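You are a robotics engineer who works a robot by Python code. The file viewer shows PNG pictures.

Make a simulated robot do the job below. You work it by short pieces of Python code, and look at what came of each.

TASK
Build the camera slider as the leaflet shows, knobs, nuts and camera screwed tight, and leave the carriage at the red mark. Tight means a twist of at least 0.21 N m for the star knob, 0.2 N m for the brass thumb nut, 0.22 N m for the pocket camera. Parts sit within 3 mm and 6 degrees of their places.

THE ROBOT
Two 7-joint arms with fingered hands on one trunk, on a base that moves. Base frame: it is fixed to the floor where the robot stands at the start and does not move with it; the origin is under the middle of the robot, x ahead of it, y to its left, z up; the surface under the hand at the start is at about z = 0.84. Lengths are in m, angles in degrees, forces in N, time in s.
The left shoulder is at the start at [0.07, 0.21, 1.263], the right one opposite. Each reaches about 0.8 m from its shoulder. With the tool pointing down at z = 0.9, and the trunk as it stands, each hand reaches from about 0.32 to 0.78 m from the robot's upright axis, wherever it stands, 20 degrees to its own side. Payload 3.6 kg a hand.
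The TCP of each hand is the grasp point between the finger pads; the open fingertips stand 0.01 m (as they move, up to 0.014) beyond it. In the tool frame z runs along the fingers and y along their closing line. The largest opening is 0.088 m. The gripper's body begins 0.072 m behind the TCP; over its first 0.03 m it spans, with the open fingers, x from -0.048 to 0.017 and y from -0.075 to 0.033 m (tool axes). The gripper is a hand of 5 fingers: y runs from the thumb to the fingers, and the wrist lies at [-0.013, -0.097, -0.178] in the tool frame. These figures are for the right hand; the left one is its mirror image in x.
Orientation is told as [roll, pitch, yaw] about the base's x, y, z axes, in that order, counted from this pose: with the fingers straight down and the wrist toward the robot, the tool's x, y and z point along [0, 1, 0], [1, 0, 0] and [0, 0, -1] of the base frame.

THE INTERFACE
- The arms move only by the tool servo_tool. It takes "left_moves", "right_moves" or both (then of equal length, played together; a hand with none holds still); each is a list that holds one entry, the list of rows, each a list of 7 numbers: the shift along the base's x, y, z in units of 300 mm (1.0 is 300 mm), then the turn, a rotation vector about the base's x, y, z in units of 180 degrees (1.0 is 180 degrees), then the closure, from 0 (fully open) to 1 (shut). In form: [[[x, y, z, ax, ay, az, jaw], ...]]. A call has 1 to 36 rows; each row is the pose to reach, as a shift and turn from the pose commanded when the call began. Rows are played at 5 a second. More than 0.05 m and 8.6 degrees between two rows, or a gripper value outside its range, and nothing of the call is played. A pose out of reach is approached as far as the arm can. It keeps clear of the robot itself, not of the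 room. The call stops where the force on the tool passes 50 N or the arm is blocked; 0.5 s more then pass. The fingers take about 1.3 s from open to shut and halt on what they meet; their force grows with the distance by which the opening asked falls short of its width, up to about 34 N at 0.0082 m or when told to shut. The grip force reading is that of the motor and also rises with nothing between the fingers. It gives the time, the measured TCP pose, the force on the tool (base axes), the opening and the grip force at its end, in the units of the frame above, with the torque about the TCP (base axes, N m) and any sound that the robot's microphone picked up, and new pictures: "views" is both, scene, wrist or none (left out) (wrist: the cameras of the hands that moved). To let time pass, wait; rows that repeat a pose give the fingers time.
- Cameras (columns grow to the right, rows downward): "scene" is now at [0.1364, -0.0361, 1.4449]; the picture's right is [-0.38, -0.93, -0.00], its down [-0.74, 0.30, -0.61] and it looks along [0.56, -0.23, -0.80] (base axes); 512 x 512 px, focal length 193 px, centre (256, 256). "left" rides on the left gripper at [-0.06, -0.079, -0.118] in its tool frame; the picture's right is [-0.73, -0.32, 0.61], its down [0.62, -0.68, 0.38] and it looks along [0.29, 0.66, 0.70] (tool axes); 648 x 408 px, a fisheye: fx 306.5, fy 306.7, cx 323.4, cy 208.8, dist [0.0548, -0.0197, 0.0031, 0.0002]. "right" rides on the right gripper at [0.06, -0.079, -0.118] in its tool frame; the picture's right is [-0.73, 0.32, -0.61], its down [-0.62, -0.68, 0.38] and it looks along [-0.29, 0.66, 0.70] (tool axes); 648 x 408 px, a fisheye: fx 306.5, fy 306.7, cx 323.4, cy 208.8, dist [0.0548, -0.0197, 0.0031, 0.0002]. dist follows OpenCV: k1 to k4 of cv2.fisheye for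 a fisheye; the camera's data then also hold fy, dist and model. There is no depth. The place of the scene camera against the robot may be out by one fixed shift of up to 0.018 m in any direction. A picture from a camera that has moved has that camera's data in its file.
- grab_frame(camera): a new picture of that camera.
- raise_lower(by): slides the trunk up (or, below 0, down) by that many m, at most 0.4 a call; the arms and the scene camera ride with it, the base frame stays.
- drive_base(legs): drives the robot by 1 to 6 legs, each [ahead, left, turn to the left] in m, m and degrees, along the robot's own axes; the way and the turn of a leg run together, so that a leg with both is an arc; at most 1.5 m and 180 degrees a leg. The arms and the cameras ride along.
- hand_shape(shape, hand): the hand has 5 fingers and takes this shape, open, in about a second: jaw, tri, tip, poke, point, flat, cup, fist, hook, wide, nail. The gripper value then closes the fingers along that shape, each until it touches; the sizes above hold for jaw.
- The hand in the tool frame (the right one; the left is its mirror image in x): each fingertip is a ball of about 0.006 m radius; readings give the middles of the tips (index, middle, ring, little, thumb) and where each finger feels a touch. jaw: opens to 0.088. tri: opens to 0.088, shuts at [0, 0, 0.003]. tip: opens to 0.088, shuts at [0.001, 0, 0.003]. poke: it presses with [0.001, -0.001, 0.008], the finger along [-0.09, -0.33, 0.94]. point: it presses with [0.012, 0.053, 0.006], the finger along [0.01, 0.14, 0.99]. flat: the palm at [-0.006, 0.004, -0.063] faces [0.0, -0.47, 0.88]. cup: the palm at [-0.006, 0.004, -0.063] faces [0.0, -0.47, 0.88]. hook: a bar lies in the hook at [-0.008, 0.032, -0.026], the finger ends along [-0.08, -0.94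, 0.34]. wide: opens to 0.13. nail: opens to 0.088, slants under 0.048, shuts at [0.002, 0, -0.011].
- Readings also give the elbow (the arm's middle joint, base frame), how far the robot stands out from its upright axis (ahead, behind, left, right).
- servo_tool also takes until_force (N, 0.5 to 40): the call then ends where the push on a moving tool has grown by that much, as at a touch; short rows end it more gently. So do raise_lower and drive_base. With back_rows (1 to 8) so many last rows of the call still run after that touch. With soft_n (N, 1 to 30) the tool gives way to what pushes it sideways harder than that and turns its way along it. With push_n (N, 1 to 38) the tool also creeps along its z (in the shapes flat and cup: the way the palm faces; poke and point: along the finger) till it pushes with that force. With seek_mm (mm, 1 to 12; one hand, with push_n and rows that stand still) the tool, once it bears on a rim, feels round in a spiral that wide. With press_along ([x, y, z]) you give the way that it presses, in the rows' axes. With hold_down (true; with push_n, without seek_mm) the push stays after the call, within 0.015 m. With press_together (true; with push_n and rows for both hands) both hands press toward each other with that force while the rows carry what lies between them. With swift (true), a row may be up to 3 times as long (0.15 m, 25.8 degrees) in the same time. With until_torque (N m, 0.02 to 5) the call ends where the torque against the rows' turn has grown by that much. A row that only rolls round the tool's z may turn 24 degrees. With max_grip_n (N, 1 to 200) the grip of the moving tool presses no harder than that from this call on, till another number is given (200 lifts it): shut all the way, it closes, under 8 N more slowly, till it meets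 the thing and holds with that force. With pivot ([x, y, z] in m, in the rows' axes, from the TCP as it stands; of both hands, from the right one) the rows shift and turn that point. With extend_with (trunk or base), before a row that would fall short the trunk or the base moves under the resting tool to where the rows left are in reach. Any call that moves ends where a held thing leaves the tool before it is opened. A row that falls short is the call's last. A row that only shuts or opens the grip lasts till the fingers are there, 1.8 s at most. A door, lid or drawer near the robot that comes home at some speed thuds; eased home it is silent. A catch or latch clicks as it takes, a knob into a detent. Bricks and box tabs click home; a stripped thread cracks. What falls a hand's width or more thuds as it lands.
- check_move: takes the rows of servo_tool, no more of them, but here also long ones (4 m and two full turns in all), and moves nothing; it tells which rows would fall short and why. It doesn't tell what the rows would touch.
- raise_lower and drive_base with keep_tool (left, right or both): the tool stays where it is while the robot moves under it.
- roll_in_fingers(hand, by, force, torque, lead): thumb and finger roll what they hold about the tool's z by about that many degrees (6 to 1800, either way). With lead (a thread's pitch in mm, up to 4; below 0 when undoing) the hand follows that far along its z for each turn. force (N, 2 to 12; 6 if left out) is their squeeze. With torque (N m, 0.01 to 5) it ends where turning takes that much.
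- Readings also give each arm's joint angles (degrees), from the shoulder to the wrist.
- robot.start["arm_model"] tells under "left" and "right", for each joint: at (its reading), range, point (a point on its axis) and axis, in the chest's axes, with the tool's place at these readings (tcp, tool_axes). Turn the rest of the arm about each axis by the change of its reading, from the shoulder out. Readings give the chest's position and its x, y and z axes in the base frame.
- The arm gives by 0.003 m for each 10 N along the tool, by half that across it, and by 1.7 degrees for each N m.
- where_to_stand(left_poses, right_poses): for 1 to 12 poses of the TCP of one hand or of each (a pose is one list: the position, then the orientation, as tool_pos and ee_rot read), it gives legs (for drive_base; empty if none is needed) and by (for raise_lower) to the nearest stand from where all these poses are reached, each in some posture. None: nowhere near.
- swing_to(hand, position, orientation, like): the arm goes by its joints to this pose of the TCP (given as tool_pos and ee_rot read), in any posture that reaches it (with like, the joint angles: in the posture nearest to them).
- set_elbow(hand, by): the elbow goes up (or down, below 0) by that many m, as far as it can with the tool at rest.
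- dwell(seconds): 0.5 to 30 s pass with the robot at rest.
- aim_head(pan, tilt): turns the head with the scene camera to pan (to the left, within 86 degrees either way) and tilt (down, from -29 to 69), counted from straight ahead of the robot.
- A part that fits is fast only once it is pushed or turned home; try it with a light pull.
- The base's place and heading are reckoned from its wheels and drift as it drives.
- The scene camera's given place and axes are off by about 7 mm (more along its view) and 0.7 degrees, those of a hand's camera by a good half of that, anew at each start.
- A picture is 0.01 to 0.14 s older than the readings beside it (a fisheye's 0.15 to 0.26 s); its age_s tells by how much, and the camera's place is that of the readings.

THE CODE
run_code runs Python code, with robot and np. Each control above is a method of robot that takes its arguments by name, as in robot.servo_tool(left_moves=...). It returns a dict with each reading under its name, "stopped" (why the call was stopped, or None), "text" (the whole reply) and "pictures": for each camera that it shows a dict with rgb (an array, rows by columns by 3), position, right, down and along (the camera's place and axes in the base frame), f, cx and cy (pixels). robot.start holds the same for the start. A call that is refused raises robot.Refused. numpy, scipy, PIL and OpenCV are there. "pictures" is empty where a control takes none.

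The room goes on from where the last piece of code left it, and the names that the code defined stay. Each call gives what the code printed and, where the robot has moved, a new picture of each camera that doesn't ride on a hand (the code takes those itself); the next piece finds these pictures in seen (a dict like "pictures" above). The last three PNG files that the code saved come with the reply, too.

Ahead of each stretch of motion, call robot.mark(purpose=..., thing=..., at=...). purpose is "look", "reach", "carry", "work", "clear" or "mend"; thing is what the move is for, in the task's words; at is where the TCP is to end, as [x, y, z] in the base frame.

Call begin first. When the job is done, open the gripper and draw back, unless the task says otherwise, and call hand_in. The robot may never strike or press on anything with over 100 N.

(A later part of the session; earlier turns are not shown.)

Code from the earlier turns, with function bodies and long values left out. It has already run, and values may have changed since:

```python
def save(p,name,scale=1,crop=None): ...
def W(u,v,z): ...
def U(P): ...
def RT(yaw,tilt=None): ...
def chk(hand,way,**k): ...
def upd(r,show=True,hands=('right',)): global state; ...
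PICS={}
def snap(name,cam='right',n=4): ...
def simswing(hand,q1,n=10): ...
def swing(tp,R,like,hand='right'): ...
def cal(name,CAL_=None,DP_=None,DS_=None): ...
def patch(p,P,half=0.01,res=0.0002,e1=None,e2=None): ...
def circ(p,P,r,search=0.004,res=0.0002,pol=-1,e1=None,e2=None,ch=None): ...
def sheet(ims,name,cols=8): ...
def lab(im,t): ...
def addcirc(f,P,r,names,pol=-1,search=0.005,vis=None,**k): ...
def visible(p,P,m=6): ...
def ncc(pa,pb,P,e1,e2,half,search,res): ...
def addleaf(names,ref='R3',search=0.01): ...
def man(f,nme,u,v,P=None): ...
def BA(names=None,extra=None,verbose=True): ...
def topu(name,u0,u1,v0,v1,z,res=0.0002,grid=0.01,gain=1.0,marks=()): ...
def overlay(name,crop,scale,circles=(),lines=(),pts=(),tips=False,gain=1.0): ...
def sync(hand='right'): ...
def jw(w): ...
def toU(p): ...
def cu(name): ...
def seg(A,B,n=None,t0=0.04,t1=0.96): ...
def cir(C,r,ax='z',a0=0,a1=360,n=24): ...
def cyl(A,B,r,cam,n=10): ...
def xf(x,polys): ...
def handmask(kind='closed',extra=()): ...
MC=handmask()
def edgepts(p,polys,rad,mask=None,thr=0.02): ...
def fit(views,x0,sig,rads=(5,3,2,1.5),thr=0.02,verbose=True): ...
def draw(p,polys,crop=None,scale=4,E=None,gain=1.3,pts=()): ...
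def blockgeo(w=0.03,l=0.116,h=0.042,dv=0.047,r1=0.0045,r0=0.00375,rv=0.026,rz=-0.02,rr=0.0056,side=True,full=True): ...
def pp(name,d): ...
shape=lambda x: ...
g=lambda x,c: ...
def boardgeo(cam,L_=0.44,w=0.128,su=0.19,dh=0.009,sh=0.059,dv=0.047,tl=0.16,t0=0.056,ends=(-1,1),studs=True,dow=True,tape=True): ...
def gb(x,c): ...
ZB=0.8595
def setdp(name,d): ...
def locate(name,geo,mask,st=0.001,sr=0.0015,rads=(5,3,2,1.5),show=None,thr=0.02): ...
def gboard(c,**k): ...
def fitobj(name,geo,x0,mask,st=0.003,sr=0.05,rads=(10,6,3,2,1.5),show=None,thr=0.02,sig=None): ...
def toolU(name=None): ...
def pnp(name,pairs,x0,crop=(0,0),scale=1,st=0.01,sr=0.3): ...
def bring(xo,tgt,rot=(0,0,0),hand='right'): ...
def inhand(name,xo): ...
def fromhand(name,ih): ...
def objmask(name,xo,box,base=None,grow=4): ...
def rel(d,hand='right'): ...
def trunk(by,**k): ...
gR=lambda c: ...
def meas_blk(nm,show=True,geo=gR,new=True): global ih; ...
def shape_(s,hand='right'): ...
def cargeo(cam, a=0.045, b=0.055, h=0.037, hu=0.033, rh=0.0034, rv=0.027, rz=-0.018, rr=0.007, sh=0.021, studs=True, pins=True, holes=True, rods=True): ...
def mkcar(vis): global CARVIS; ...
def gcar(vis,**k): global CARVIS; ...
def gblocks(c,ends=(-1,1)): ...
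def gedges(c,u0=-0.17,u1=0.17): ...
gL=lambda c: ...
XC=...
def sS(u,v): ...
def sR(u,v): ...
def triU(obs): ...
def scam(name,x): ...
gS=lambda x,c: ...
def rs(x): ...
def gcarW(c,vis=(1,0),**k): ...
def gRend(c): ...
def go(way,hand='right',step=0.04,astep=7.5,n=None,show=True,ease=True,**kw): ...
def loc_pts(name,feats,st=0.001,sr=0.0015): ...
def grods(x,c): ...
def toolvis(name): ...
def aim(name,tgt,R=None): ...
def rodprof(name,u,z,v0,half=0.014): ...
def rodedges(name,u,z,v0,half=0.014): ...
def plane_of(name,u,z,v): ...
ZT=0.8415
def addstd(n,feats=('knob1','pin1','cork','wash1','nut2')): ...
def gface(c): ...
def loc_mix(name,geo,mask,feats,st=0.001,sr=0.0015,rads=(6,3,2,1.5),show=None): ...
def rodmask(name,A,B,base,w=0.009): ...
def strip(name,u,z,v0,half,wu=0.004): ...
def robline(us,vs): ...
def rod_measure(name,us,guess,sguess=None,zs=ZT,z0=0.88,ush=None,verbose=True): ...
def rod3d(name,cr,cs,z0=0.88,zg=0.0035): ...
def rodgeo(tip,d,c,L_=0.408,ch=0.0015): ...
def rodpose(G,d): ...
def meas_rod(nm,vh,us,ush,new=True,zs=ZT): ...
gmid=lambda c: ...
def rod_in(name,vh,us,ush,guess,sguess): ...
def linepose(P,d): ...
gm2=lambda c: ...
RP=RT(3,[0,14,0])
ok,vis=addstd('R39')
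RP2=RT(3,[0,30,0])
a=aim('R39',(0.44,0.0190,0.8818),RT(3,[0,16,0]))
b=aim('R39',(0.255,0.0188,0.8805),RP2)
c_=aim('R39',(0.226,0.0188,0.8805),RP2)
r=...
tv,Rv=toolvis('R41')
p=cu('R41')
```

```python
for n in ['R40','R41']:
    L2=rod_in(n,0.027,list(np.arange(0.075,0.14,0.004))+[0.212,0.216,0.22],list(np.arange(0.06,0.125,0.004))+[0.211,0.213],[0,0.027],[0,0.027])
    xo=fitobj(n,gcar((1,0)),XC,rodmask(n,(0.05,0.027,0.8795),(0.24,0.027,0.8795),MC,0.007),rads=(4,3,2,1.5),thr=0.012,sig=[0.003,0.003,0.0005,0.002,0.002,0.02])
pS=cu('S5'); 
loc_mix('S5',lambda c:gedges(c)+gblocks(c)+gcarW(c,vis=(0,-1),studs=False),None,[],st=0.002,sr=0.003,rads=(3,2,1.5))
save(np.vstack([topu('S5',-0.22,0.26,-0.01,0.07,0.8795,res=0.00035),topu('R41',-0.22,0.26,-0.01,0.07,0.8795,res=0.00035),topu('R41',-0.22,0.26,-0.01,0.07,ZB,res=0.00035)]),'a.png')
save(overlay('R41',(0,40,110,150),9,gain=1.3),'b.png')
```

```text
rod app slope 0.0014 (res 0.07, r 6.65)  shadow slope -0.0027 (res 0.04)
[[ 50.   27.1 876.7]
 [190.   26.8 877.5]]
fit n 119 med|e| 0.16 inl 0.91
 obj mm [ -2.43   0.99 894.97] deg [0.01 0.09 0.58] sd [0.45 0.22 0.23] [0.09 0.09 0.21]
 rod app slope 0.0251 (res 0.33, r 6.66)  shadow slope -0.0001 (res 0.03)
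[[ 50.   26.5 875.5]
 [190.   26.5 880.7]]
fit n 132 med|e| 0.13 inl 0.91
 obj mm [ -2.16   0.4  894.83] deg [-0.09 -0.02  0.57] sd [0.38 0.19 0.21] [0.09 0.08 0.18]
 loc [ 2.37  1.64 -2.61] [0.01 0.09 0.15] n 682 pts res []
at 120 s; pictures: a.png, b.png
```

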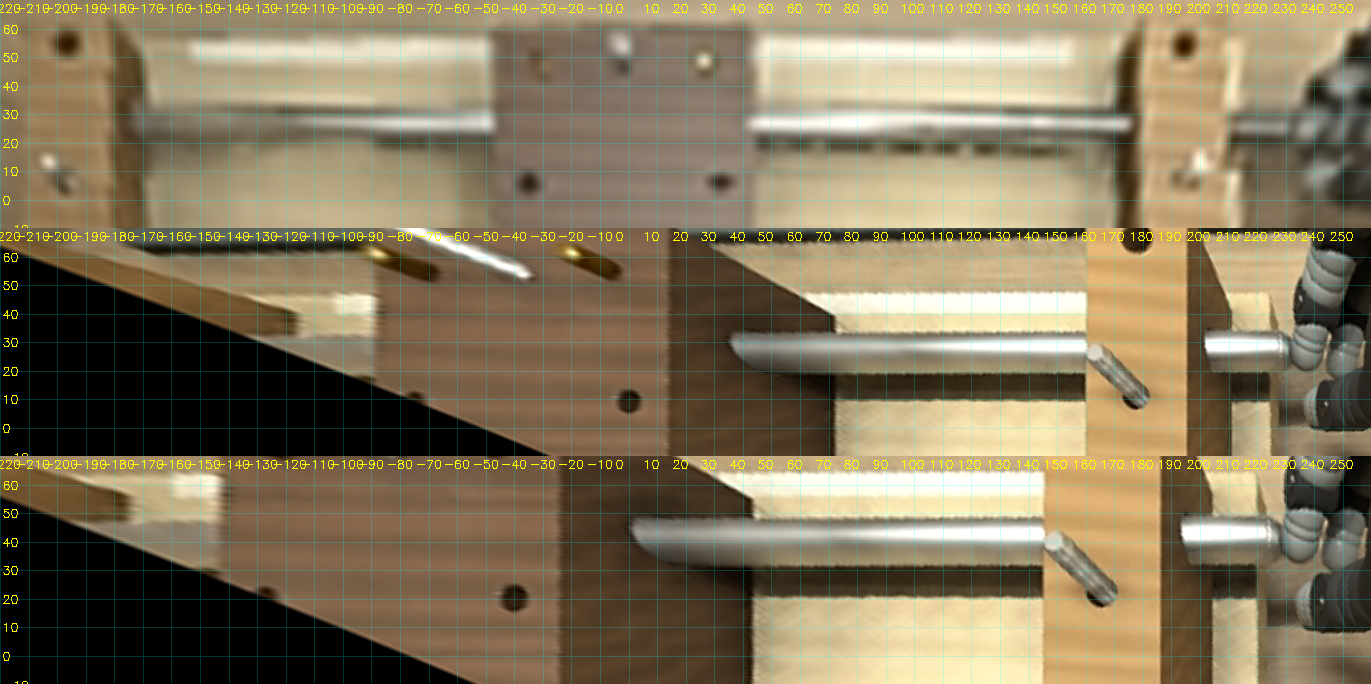

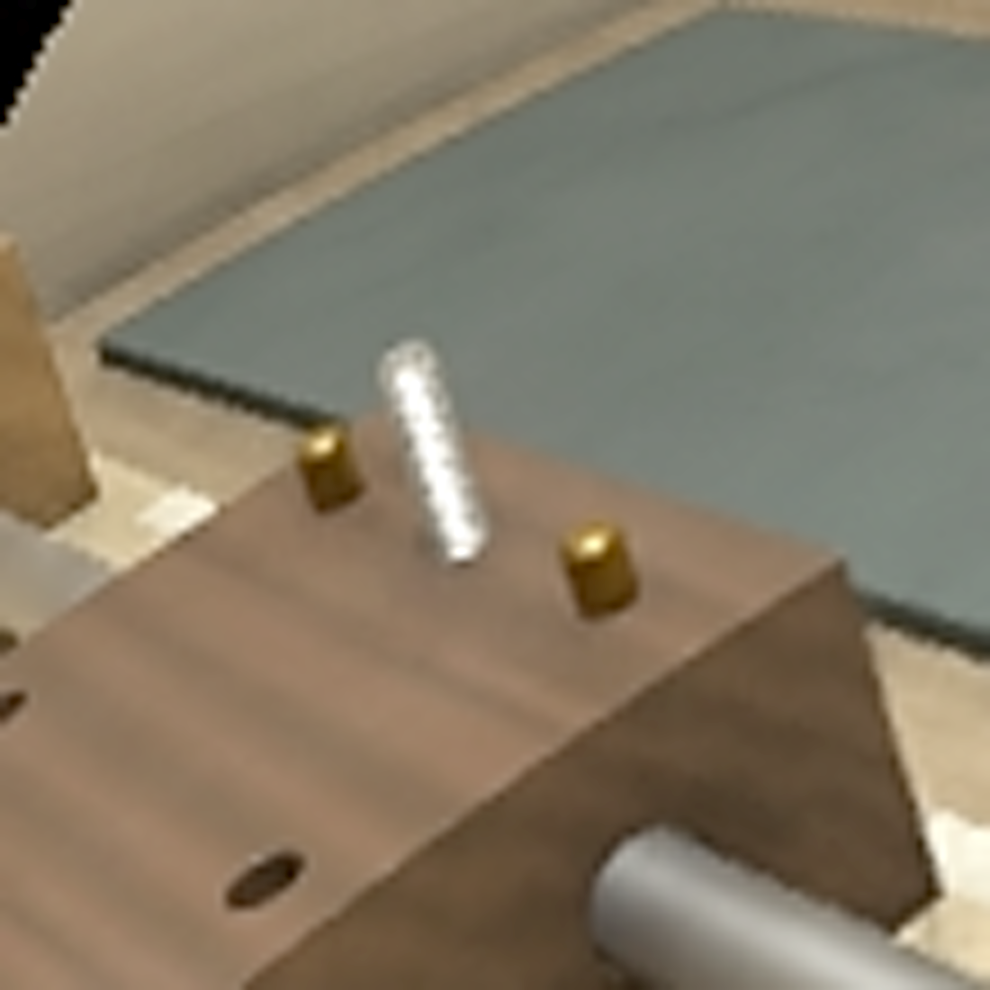

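```python
robot.mark(purpose='reach',thing='second rod',at=list(W(0.4755,0.1753,0.8667)))
RG=RT(8.2,[0,6,0])
r=go([(rel((0.02,0,0.012)),None,None,0.015),(W(0.40,0.12,0.92),RT(6,[0,12,0]),0.8),(W(0.4745,0.1753,0.89),RG,jw(0.025),0.025)])
snap('R42',n=6); ok,vis=addstd('R42'); print(ok); loc_pts('R42',ok); tv,Rv=toolvis('R42'); print(tv,r['right_fingertips'])
save(overlay('R42',(0,0,560,408),2.4,tips=True,gain=1.2),'a.png')
save(topu('R42',0.26,0.70,0.15,0.20,0.8628,res=0.0003,gain=1.3),'b.png')
for u in (0.30,0.36,0.42): print(u,np.mean(rodedges('R42',u,0.8628,0.1725+(u-0.3)*0.016)))
```

```text
t 123.4 stopped: None
  right uvz [0.4747 0.1744 0.8906] rot [ 6.2 -0.7  8.3] F(uvz) [ 0.1  0.6 -0.3] T [-0.01 -0.   -0.02] w 0.0262 gf 0.1 q [52.0, 85.6, -114.7, 75.0, 54.2, 13.3, 52.4]
   right joints allow a turn about the tool's z of : [0.0, -60.0]
  err mm [ 0.2 -0.9  0.6] deg [-0.19  0.24  0.11] chest z 1.3538 elbow [ 0.4862 -0.0764  1.3128]
['knob1', 'pin1', 'cork', 'wash1', 'nut2']
 loc [ 0.5  -1.78  1.14] [ 0.    0.04 -0.02] res 1.8
[0.4755 0.1727 0.8903] [[0.0046, 0.0191, 0.0026], [-0.0103, 0.019, 0.0034], [-0.0238, 0.0189, 0.0004], [-0.0351, 0.021, -0.01], [-0.0011, -0.02, 0.0016]]
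0.3 0.17239999999999844
0.36 0.1735599999999984
0.42 0.17461999999999842
at 123 s; pictures: scene, a.png, b.png
```

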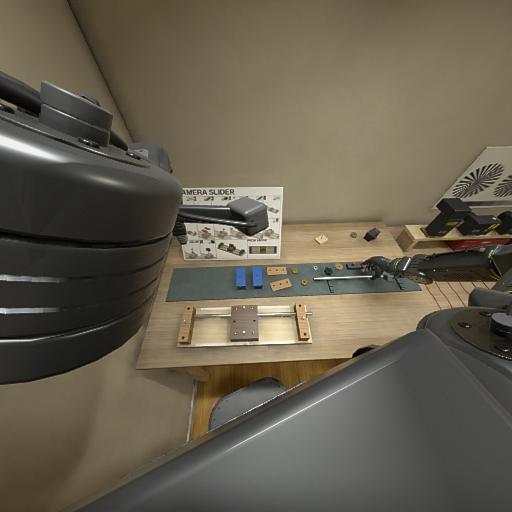

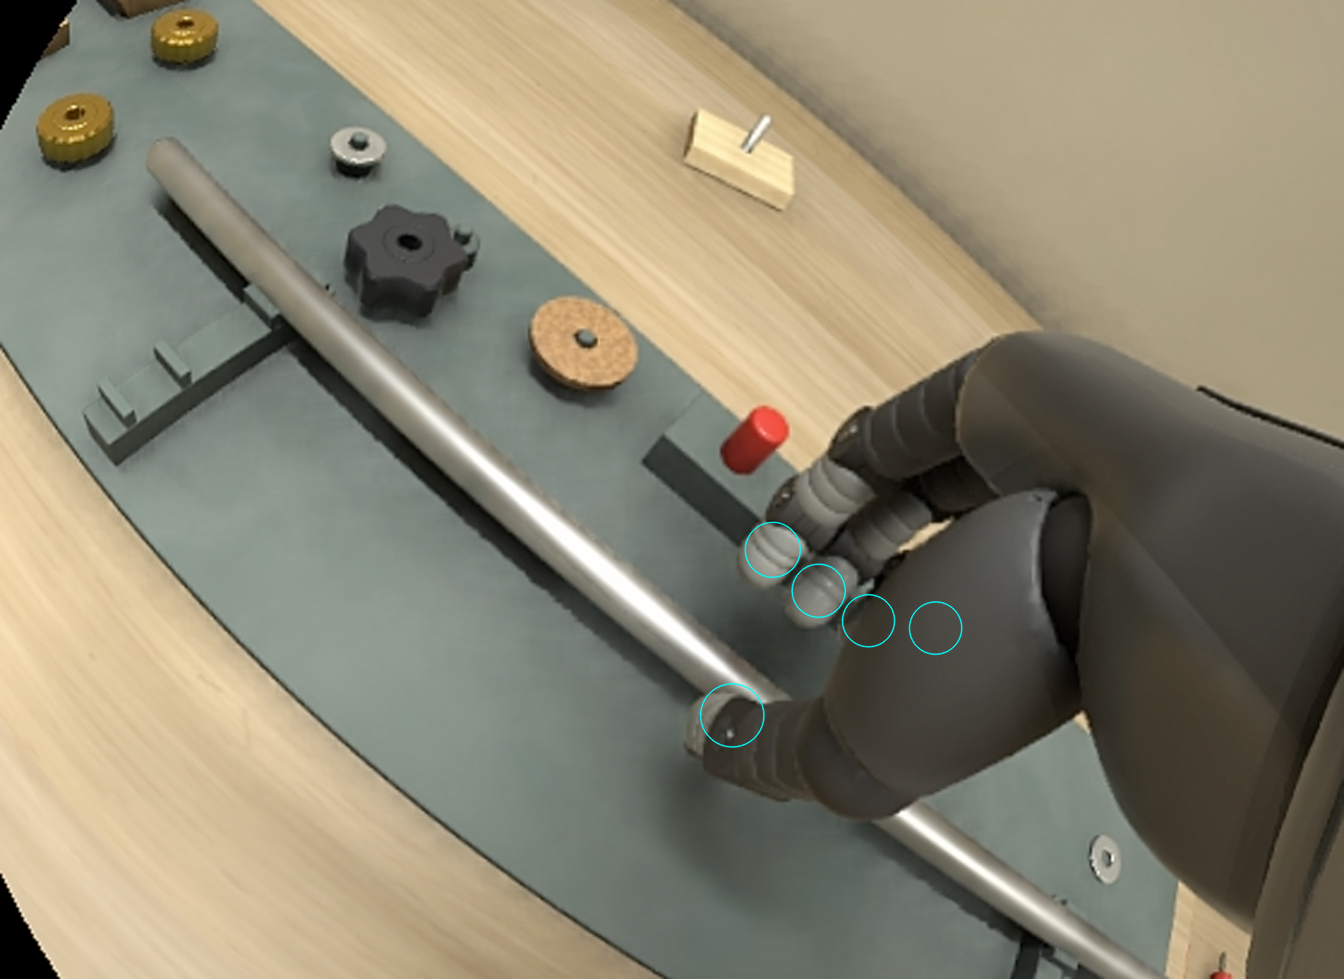

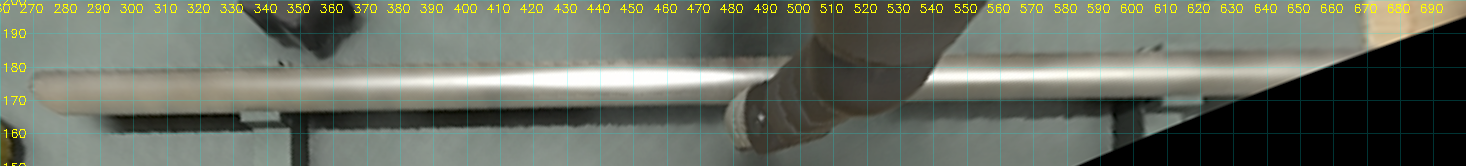

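```python
a=aim('R42',(0.4755,0.1762,0.8667))
r=go([a+(None,0.008)])
r=go([(None,None,1.0)],max_grip_n=12); print(r['right_fingertips'])
snap('R43'); ok,vis=addstd('R43'); loc_pts('R43',ok); print(toolvis('R43')[0])
save(overlay('R43',(0,0,560,408),2.4,tips=True,gain=1.2),'a.png')
```

```text
t 124.5 stopped: None
  right uvz [0.4753 0.1793 0.8677] rot [ 6.2 -0.7  8.3] F(uvz) [-0.1  0.3 -0.2] T [-0.    0.01 -0.04] w 0.0262 gf 0.1 q [48.0, 80.8, -114.3, 69.2, 59.0, 16.4, 50.0]
   right joints allow a turn about the tool's z of : [0.0, -50.0]
  err mm [0.5 1.  1.4] deg [-0.19  0.24  0.11] chest z 1.3538 elbow [ 0.4754 -0.0605  1.2936]
t 126.3 stopped: None
  right uvz [0.4754 0.1788 0.8676] rot [ 6.2 -0.7  8.4] F(uvz) [0.2 2.3 3.5] T [0.04 0.01 0.03] w 0.0067 gf 11.8 q [48.2, 80.8, -114.5, 69.0, 58.5, 16.5, 50.6]
   left_mean force : [-0.19, 0.11, 0.2]
   right_mean force : [1.17, -0.24, 0.92]
   right_touch : [[0.0049, 0.0057, 0.0046], [-0.0089, 0.0044, 0.0045], [-0.0229, 0.0014, 0.0013], None, [0.0005, -0.0064, 0.0047]]
   right joints allow a turn about the tool's z of : [0.0, -50.0]
  err mm [0.7 0.5 1.3] deg [-0.19  0.24  0.21] chest z 1.3539 elbow [ 0.4754 -0.0605  1.2936]
[[0.0049, 0.0086, 0.0028], [-0.0089, 0.0069, 0.0027], [-0.0227, 0.0056, 0.0011], [-0.0361, 0.0048, -0.0102], [0.0017, -0.009, 0.0024]]
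 loc [ 0.39 -0.99  0.11] [-0.01 -0.03  0.01] res 0.35
[0.4769 0.1787 0.8676]
at 126 s; pictures: scene, a.png
```

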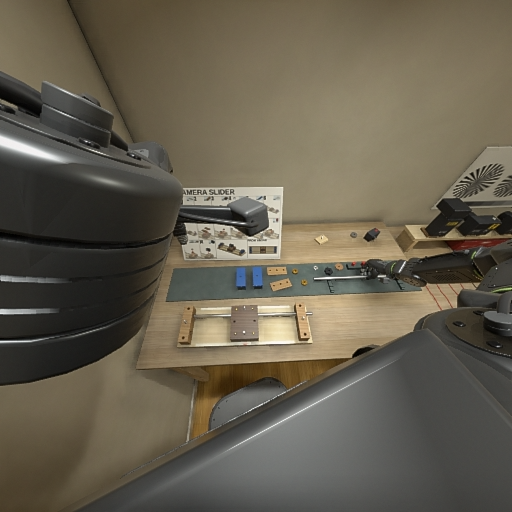

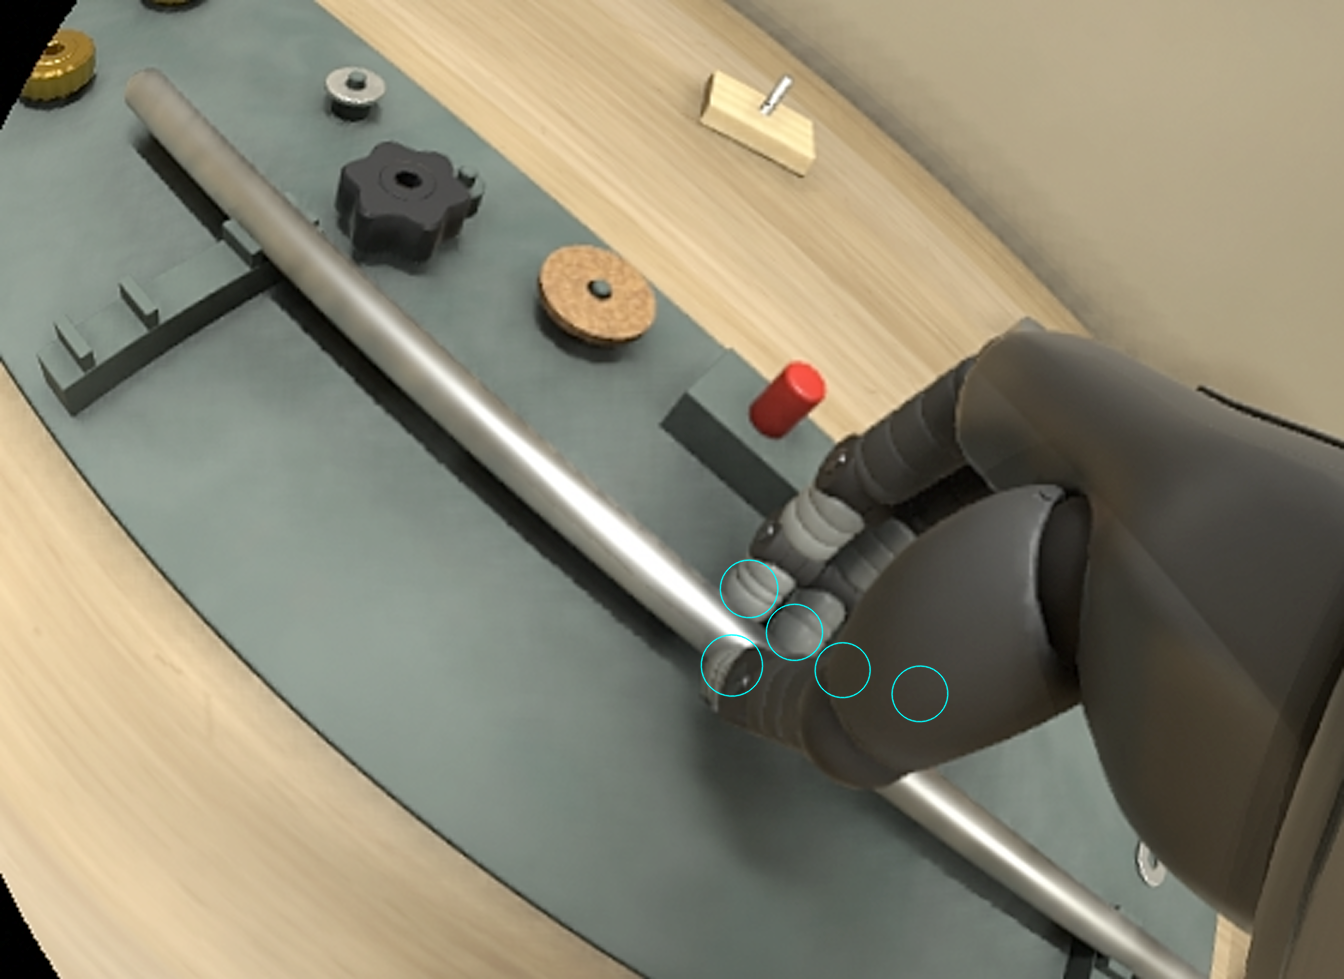

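```python
robot.mark(purpose='mend',thing='second rod, grip too shallow',at=list(rel((0,-0.0015,-0.0016))))
r=go([(None,None,jw(0.02)),(rel((0,-0.0015,-0.0018)),None,None),(None,None,1.0)],max_grip_n=12,ease=False); print(r['right_fingertips'])
```

```text
t 128.8 stopped: None
  right uvz [0.4756 0.179  0.8659] rot [ 6.2 -0.7  8.3] F(uvz) [0.  1.6 0.6] T [0.   0.02 0.05] w 0.0062 gf 11.6 q [47.5, 80.6, -114.1, 69.0, 59.6, 16.6, 49.5]
   right_touch : [[0.0057, 0.008, 0.0035], [-0.0081, 0.0064, 0.0032], [-0.0218, 0.0043, 0.0001], None, [0.0004, -0.0052, 0.0035]]
   right joints allow a turn about the tool's z of : [0.0, -50.0]
  err mm [0.8 2.2 1.4] deg [-0.19  0.24  0.11] chest z 1.3538 elbow [ 0.4781 -0.0602  1.2937]
[[0.0043, 0.0115, 0.0038], [-0.0087, 0.0099, 0.0027], [-0.023, 0.0077, -0.0001], [-0.0348, 0.0052, -0.0101], [0.0005, -0.0086, 0.0016]]
at 129 s; pictures: scene
```

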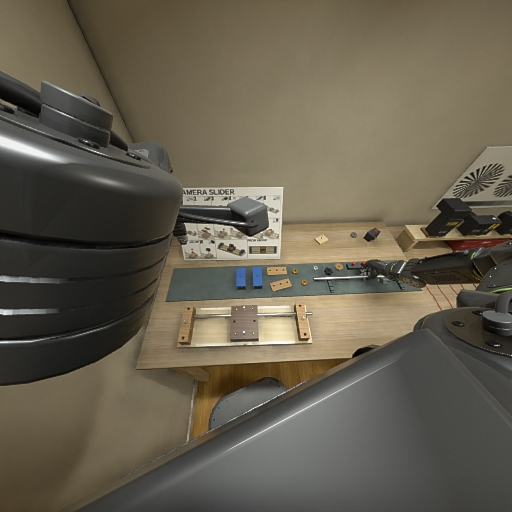

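```python
LT=0.2037
robot.mark(purpose='carry',thing='second rod',at=list(W(0.42,-0.025,0.883)))
r=go([(rel((0,0,0.008)),None,None,0.004),(rel((-0.002,-0.01,0.03)),None,None,0.012),(rel((-0.02,-0.19,0.02)),None,None,0.03),(rel((-0.052,-0.2035,0.017)),RT(7.8,[0,6,0]),None,0.015)])
print(r['right_fingertips'])
snap('R44',n=6); save(overlay('R44',(0,0,540,408),2.5,tips=True,gain=1.2),'a.png')
save(np.vstack([topu('R44',0.18,0.60,-0.06,0.01,ZT,res=0.0003,gain=1.0),topu('R44',0.18,0.60,-0.06,0.01,0.8795,res=0.0003,gain=1.0)]),'b.png')
```

```text
t 132.6 stopped: None
  right uvz [ 0.4239 -0.026   0.8832] rot [ 6.1 -0.8  8.2] F(uvz) [-0.1  0.2  0.1] T [0.03 0.   0.  ] w 0.0058 gf 11.9 q [34.5, 95.2, -123.4, 107.8, 108.9, 39.5, -11.8]
   right_touch : [[0.0068, 0.0071, 0.0044], [-0.0078, 0.0053, 0.0021], [-0.0225, 0.002, -0.0012], None, [0.0001, -0.0067, 0.0024]]
   right joints allow a turn about the tool's z of : [40.0, -280.0]
  err mm [1.1 0.7 1.7] deg [-0.03  0.15  0.4 ] chest z 1.3538 elbow [ 0.5073 -0.1176  1.3473]
[[0.0062, 0.0105, 0.0045], [-0.0087, 0.0094, 0.0032], [-0.0225, 0.0074, 0.0001], [-0.0348, 0.0052, -0.0101], [0.0001, -0.0101, 0.0027]]
at 133 s; pictures: scene, a.png, b.png
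```

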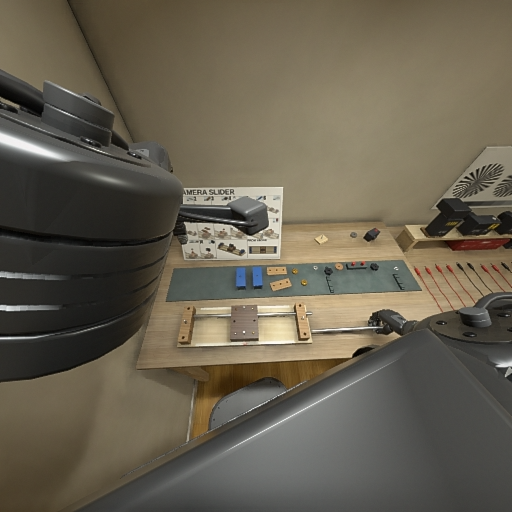

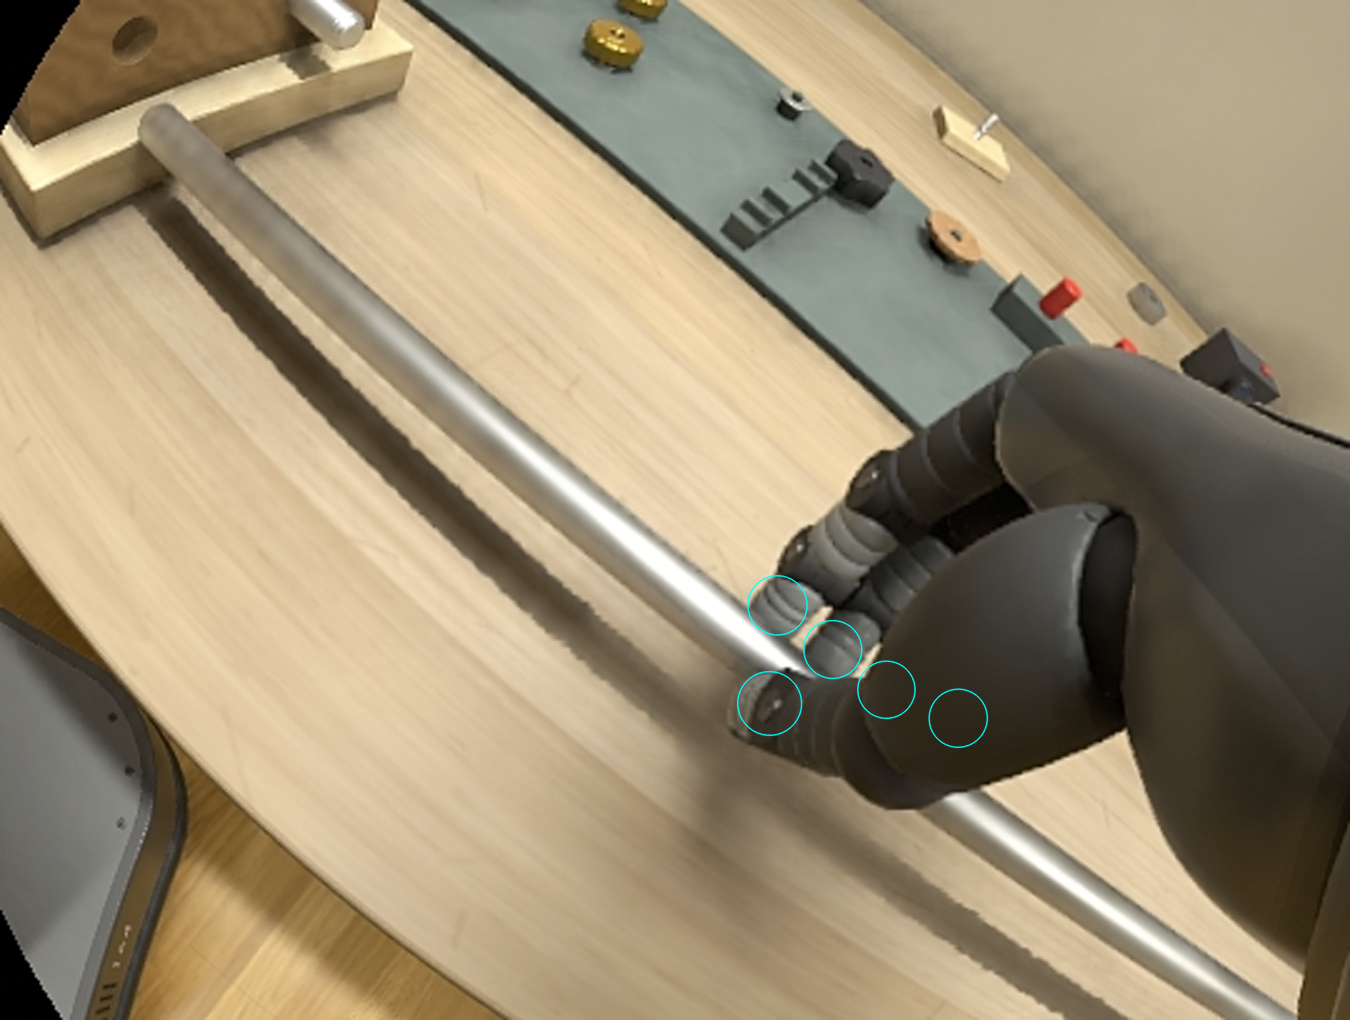

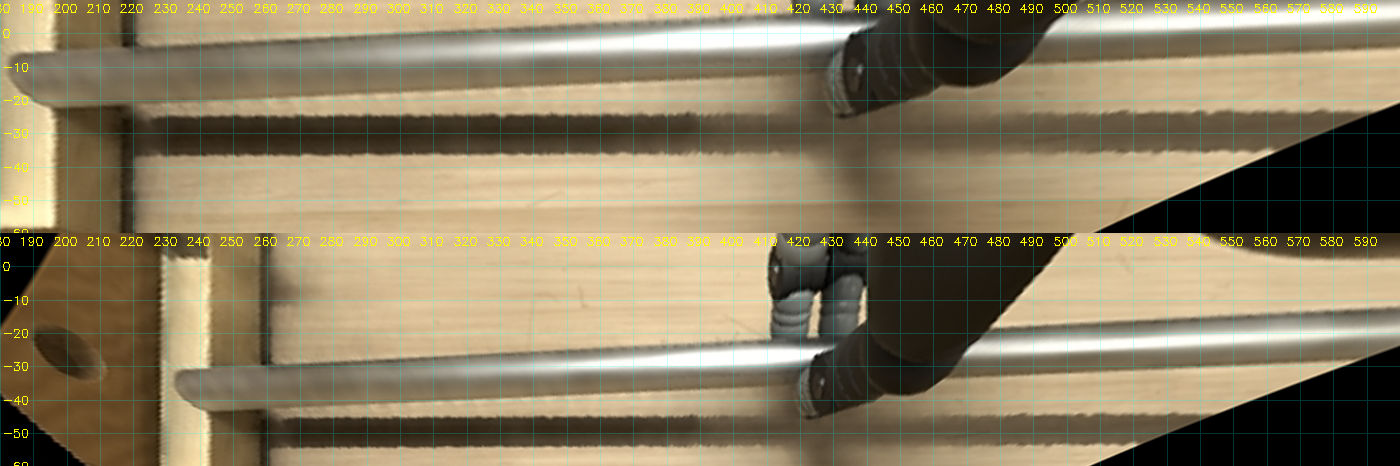

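```python
def meas_rod(nm,guess,sguess,us,ush,new=True,zs=ZT):
    if new: snap(nm,n=6)
    ok,vis=addstd(nm); tv=toolvis(nm)[0]; vh=sguess[1]+sguess[0]*0.3
    M=rodmask(nm,(tv[0]-LT+0.01,np.polyval(guess,0.22),0.8795),(tv[0],np.polyval(guess,tv[0]),0.8795),MC); M=rodmask(nm,(0.2,0.027,0.879),(0.232,0.027,0.879),M)
    loc_mix(nm,gface,M,ok)
    cr,cs=rod_measure(nm,us,guess,sguess,ush=ush,zs=zs); G,d=rod3d(nm,cr,cs,zg=0.003); xo=rodpose(G,d); print(' tip',(xo[:3]*1000).round(1))
    p=cu(nm); save(draw(p,rodgeo(xo[:3],d,p['position'])+gface(0),crop=(0,0,170,130),scale=7),'a.png'); return xo,G,d
xo,G,d=meas_rod('R44',np.polyfit([0.26,0.5],[-0.036,-0.024],1),[0,-0.030],list(np.arange(0.27,0.40,0.006))+list(np.arange(0.49,0.57,0.008)),list(np.arange(0.235,0.38,0.006))+list(np.arange(0.48,0.54,0.008)),new=False)
```

```text
loc [ 0.47 -0.18  0.22] [ 0.15 -0.38 -0.02] n 59 pts res [0.6 0.1 1.1 0.4 0.9 0.7 0.3 0.3 0.2 0.2]
 rod app slope 0.0520 (res 0.03, r 5.68)  shadow slope 0.0066 (res 0.05)
 grip [425.9 -27.7 879.5] off plane -1.5 shadow-rod -1.7 yaw 0.38 pitch 3.88
 tip [222.7 -29.1 865.7]
at 133 s; pictures: a.png
```

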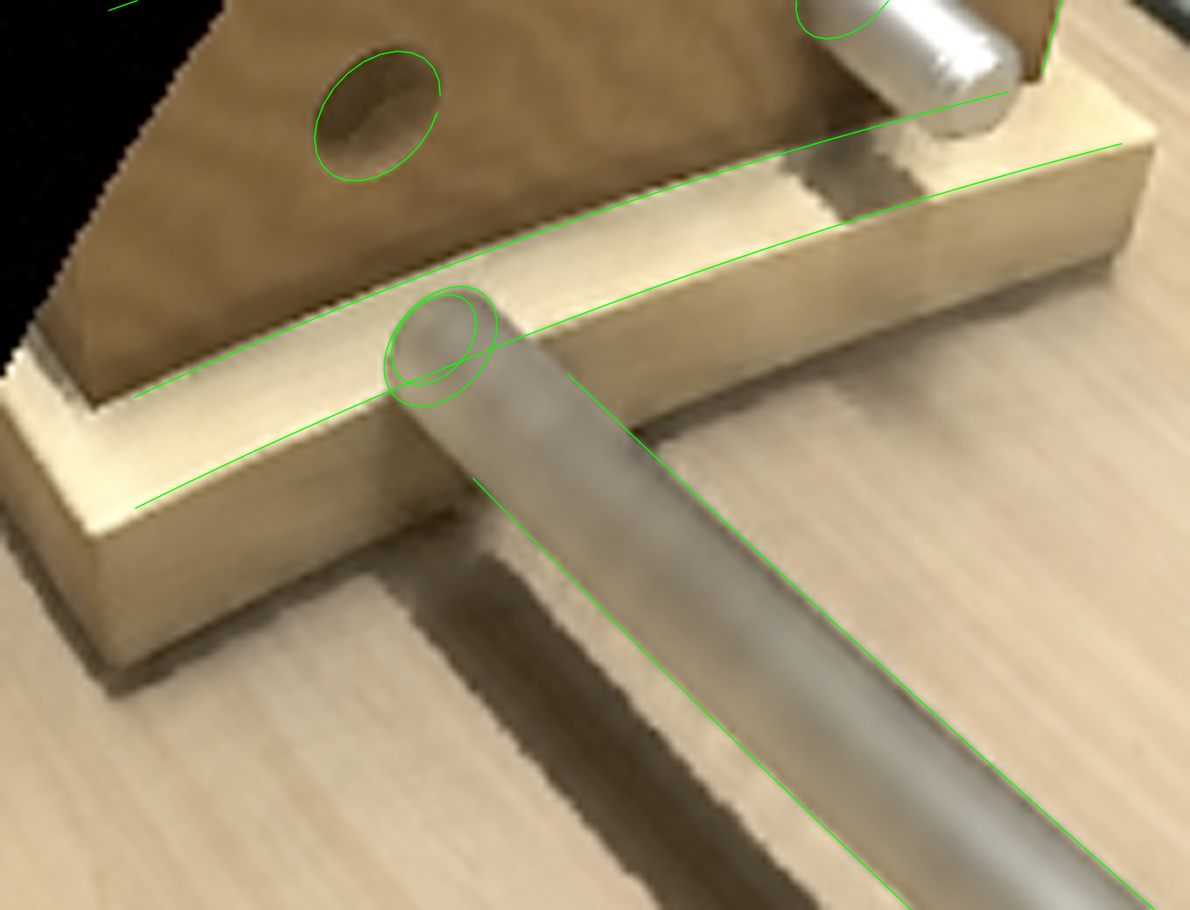

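```python
r=go([bring(xo,(0.2225,-0.027,0.8795))+(None,0.008),bring(xo,(0.2115,-0.027,0.8795))+(None,0.008)],astep=1.5)
xo,G,d=meas_rod('R45',[0,-0.027],[0,-0.028],list(np.arange(0.26,0.39,0.006))+list(np.arange(0.48,0.56,0.008)),list(np.arange(0.235,0.38,0.006))+list(np.arange(0.48,0.54,0.008)))
```

```text
t 134.2 stopped: None
  right uvz [ 0.4124 -0.0254  0.8829] rot [ 9.9 -1.3  7.7] F(uvz) [-0.1  0.2 -0.5] T [ 0.01 -0.04  0.02] w 0.0058 gf 11.6 q [34.2, 94.5, -123.4, 107.1, 104.6, 40.1, -5.5]
   right_touch : [[0.0056, 0.0076, 0.003], [-0.0075, 0.0049, 0.0023], [-0.0219, 0.0038, -0.0006], None, [0.0004, -0.0054, 0.003]]
   right joints allow a turn about the tool's z of : [50.0, -280.0]
  err mm [0.1 0.5 1.2] deg [-0.04  0.11  0.35] chest z 1.3529 elbow [ 0.505  -0.1144  1.3478]
 loc [ 1.05  0.09 -0.21] [ 0.1  -0.36 -0.03] n 72 pts res [0.2 0.1 1.1 0.2 0.9 0.2 0.1 0.6 0.3 0.1]
 rod app slope -0.0010 (res 0.02, r 5.80)  shadow slope -0.0010 (res 0.05)
 grip [415.1 -28.1 879.1] off plane -1.5 shadow-rod -1.9 yaw -0.06 pitch 0.00
 tip [211.4 -27.9 879.1]
at 134 s; pictures: scene, a.png
```

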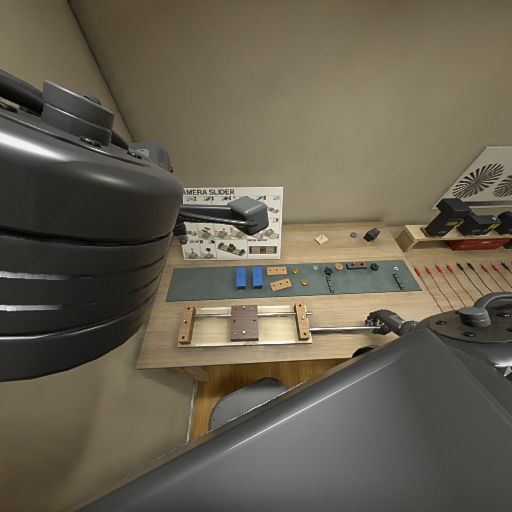

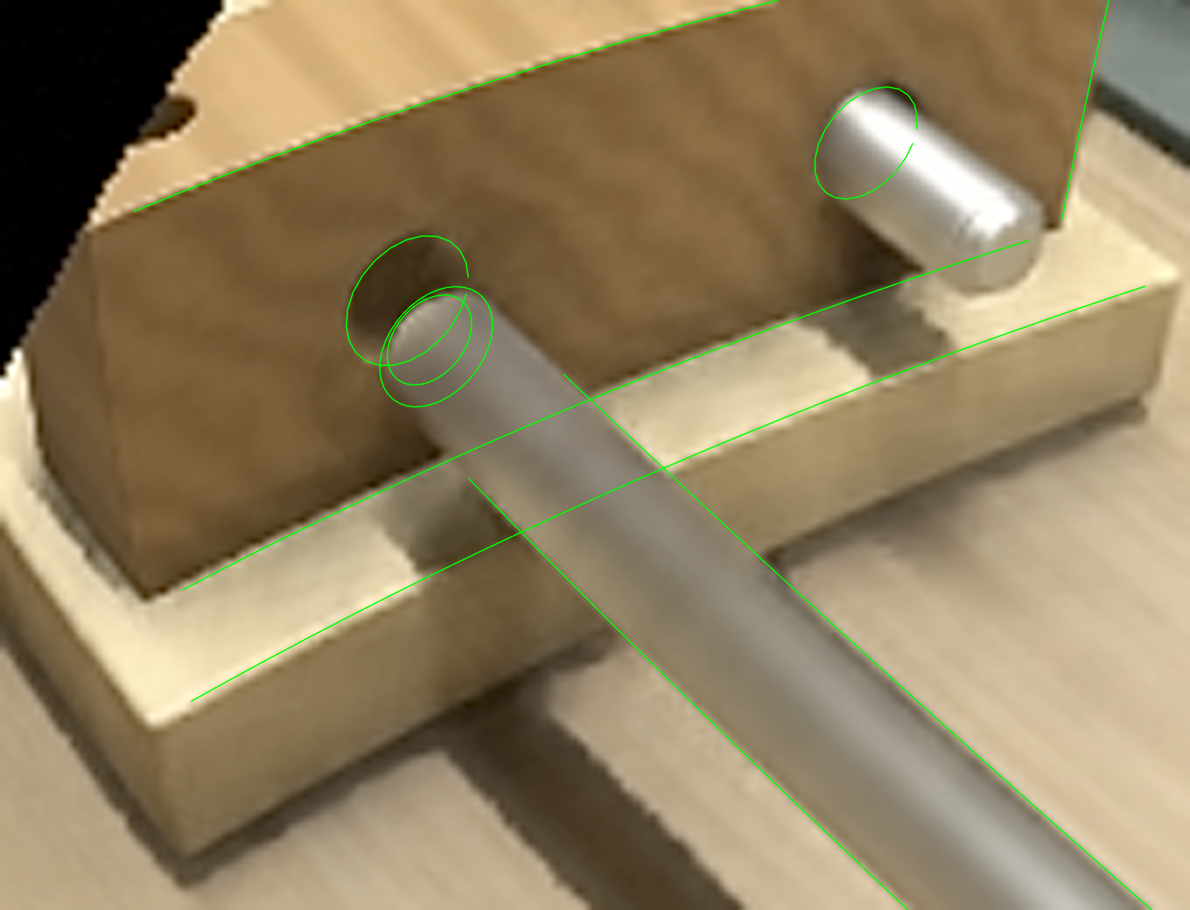

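```python
robot.mark(purpose='work',thing='second rod, through end block and carriage',at=list(W(0.23,-0.025,0.884)))
a=bring(xo,(0.2085,-0.0270,0.8797)); b=bring(xo,(0.196,-0.0270,0.8797)); c_=bring(xo,(0.165,-0.0270,0.8797)); e_=bring(xo,(0.051,-0.0268,0.8813))
r=go([a+(None,0.0015),b+(None,0.002),c_+(None,0.006),e_+(None,0.006)],until_force=3)
snap('R46',n=6); tv=toolvis('R46')[0]
def rods2mask(n,u0,tv): return rodmask(n,(-0.17,0.027,0.8795),(0.232,0.027,0.8795),rodmask(n,(u0,-0.027,0.8795),(tv[0],-0.027,0.8795),MC,0.007),0.007)
XC[0]=-0.002; XC[2]=0.8953
gm2=lambda c:gblocks(c,(1,))[:5]+gcarW(c,studs=False,holes=False)+gedges(c,0.05,0.17)
loc_mix('R46',gm2,rods2mask('R46',0.06,tv),[],rads=(6,4,3,2,1.5)); tv=toolvis('R46')[0]; print(tv)
def rod_in(name,us,ush,guess,sguess,so=0.0003):
    cr,cs=rod_measure(name,us,guess,sguess,zs=ZB,z0=0.8795,ush=ush); c=cu(name)['position']
    out=[]
    for u in (0.05,0.19):
        v=np.polyval(cs,u)+so; z=c[2]-(c[2]-0.8795)*(v-c[1])/(np.polyval(cr,u)-c[1]); out.append([u,v,z])
    out=np.array(out); print((out*1000).round(1)); return out
save(np.vstack([topu('R46',0.02,0.42,-0.06,0.01,ZB,res=0.0003,gain=1.0),topu('R46',0.02,0.42,-0.06,0.0,0.8795,res=0.0003,gain=1.0)]),'b.png')
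L2=rod_in('R46',list(np.arange(0.08,0.155,0.005))+list(np.arange(0.32,0.40,0.008)),list(np.arange(0.065,0.15,0.005))+[0.211,0.213],[0,-0.027],[0,-0.028],0.001)
p=cu('R46'); d=L2[1]-L2[0]; d/=np.linalg.norm(d); tip=L2[0]+d*(tv[0]-LT-0.05)
save(draw(p,gm2(p['position'])+rodgeo(tip,d,p['position']),crop=(0,0,400,330),scale=3.4,gain=1.4),'a.png')
```

```text
t 142.5 stopped: None
  right uvz [ 0.2522 -0.0262  0.885 ] rot [ 9.8 -1.3  7.6] F(uvz) [ 0.7  0.3 -1.2] T [0.02 0.02 0.05] w 0.0047 gf 11.7 q [35.0, 81.2, -117.4, 125.8, 140.0, 54.1, -42.8]
   right_touch : [[0.0052, 0.0073, 0.0047], [-0.007, 0.005, 0.0029], [-0.0234, 0.003, -0.0002], None, [-0.0002, -0.0063, 0.0025]]
   right joints allow a turn about the tool's z of : [30.0, -50.0]
  err mm [ 0.3 -1.6  1.1] deg [-0.02  0.    0.2 ] chest z 1.3529 elbow [ 0.4839 -0.0748  1.2856]
 loc [ 2.89 -0.86  0.17] [-0.23  0.04  0.11] n 295 pts res []
[ 0.2561 -0.0253  0.8843]
 rod app slope 0.0062 (res 0.06, r 6.52)  shadow slope -0.0002 (res 0.03)
[[ 50.  -26.2 876.6]
 [190.  -26.3 878. ]]
at 142 s; pictures: scene, b.png, a.png
```

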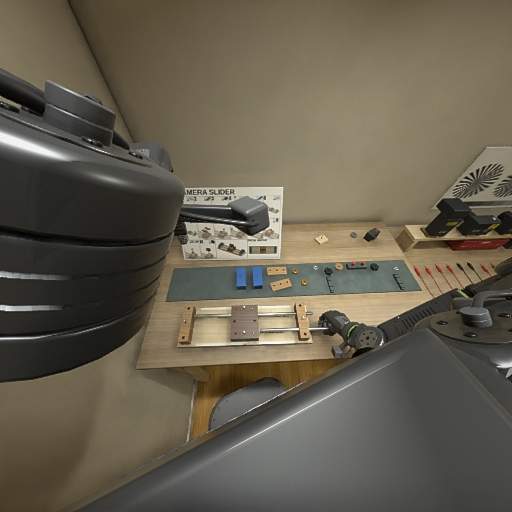

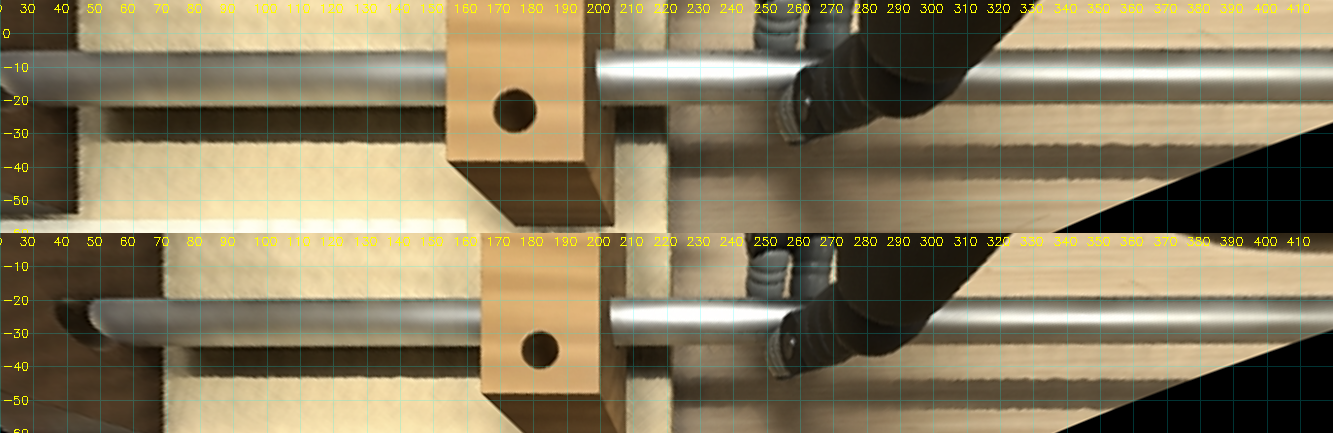

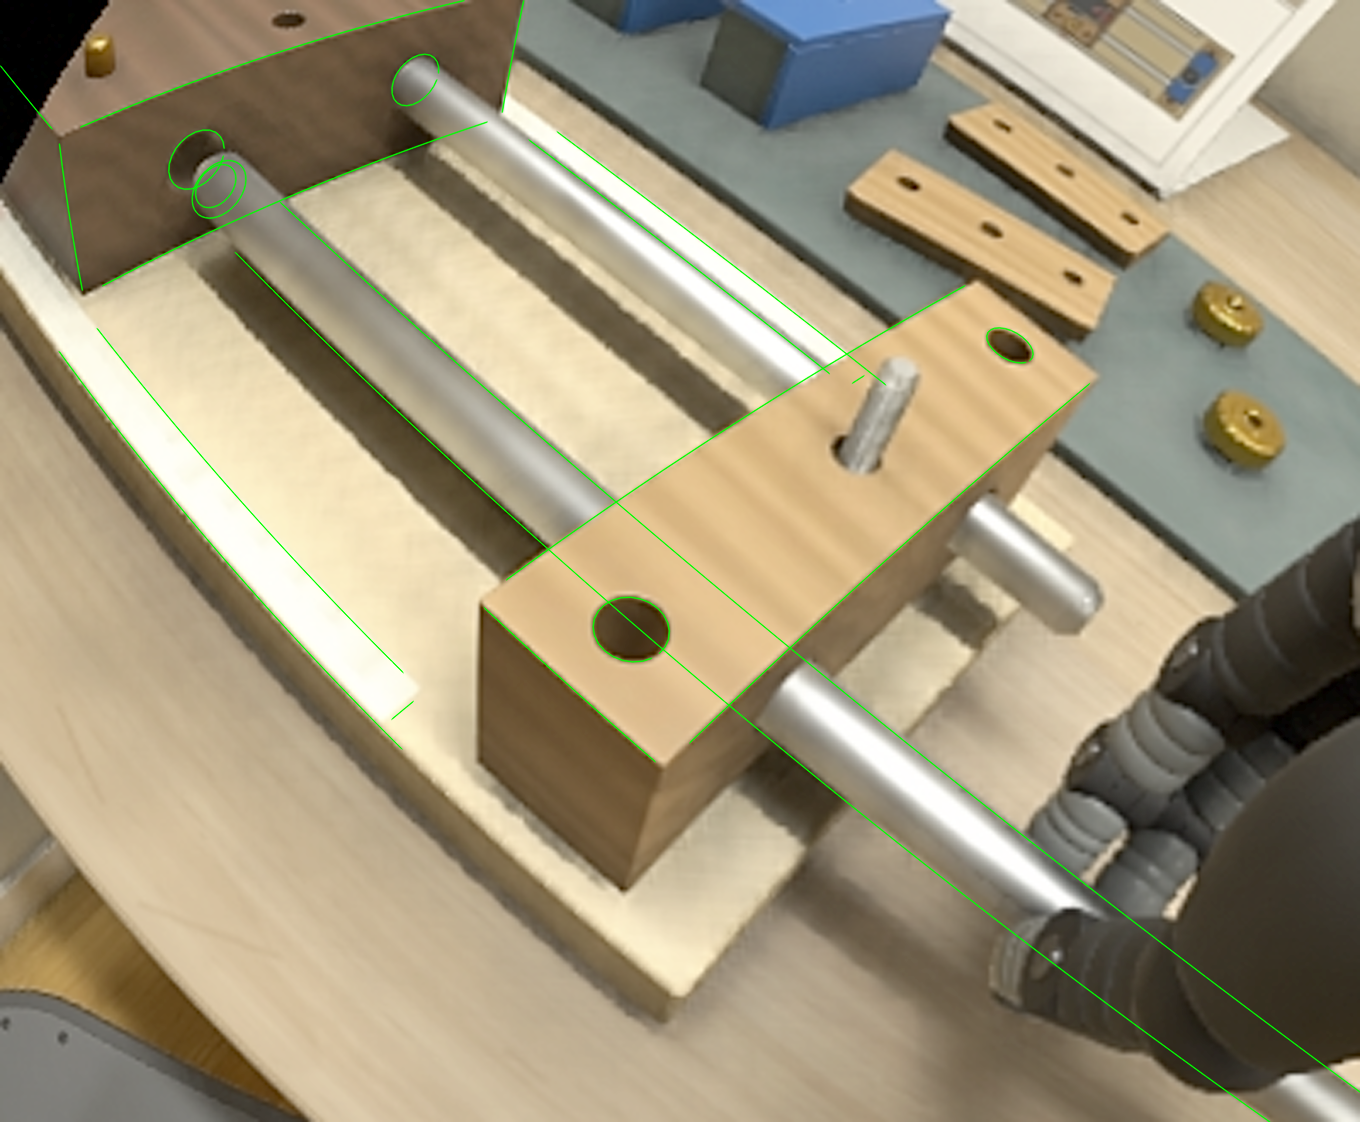

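```python
r=go([(rel((-0.012,0,0)),None,None,0.002),(rel((-0.026,0,0)),None,None,0.004)],until_force=3)
snap('R47',n=4); tv=toolvis('R47')[0]
loc_mix('R47',gm2,rods2mask('R47',0.05,tv),[],rads=(6,4,3,2,1.5)); tv=toolvis('R47')[0]; print(tv)
p=cu('R47'); save(draw(p,gm2(p['position']),crop=(0,0,400,330),scale=3,gain=1.4),'a.png')
```

```text
t 144.9 stopped: None
  right uvz [ 0.2266 -0.0254  0.8865] rot [ 9.8 -1.3  7.7] F(uvz) [-0.4 -1.1 -0.1] T [-0.03  0.04 -0.01] w 0.0047 gf 11.7 q [40.8, 77.0, -122.2, 127.8, 144.4, 58.7, -45.4]
   right_touch : [[0.0046, 0.0066, 0.0053], [-0.0077, 0.0054, 0.0035], [-0.0219, 0.0031, 0.0003], None, [-0.001, -0.0064, 0.0031]]
   right joints allow a turn about the tool's z of : [20.0, -60.0]
  err mm [ 0.7 -0.8  2.6] deg [-0.02  0.    0.3 ] chest z 1.352 elbow [ 0.47   -0.0634  1.2703]
 loc [ 2.32 -1.2  -0.87] [-0.11  0.15 -0.  ] n 307 pts res []
[ 0.2297 -0.0248  0.8839]
at 145 s; pictures: scene, a.png
```

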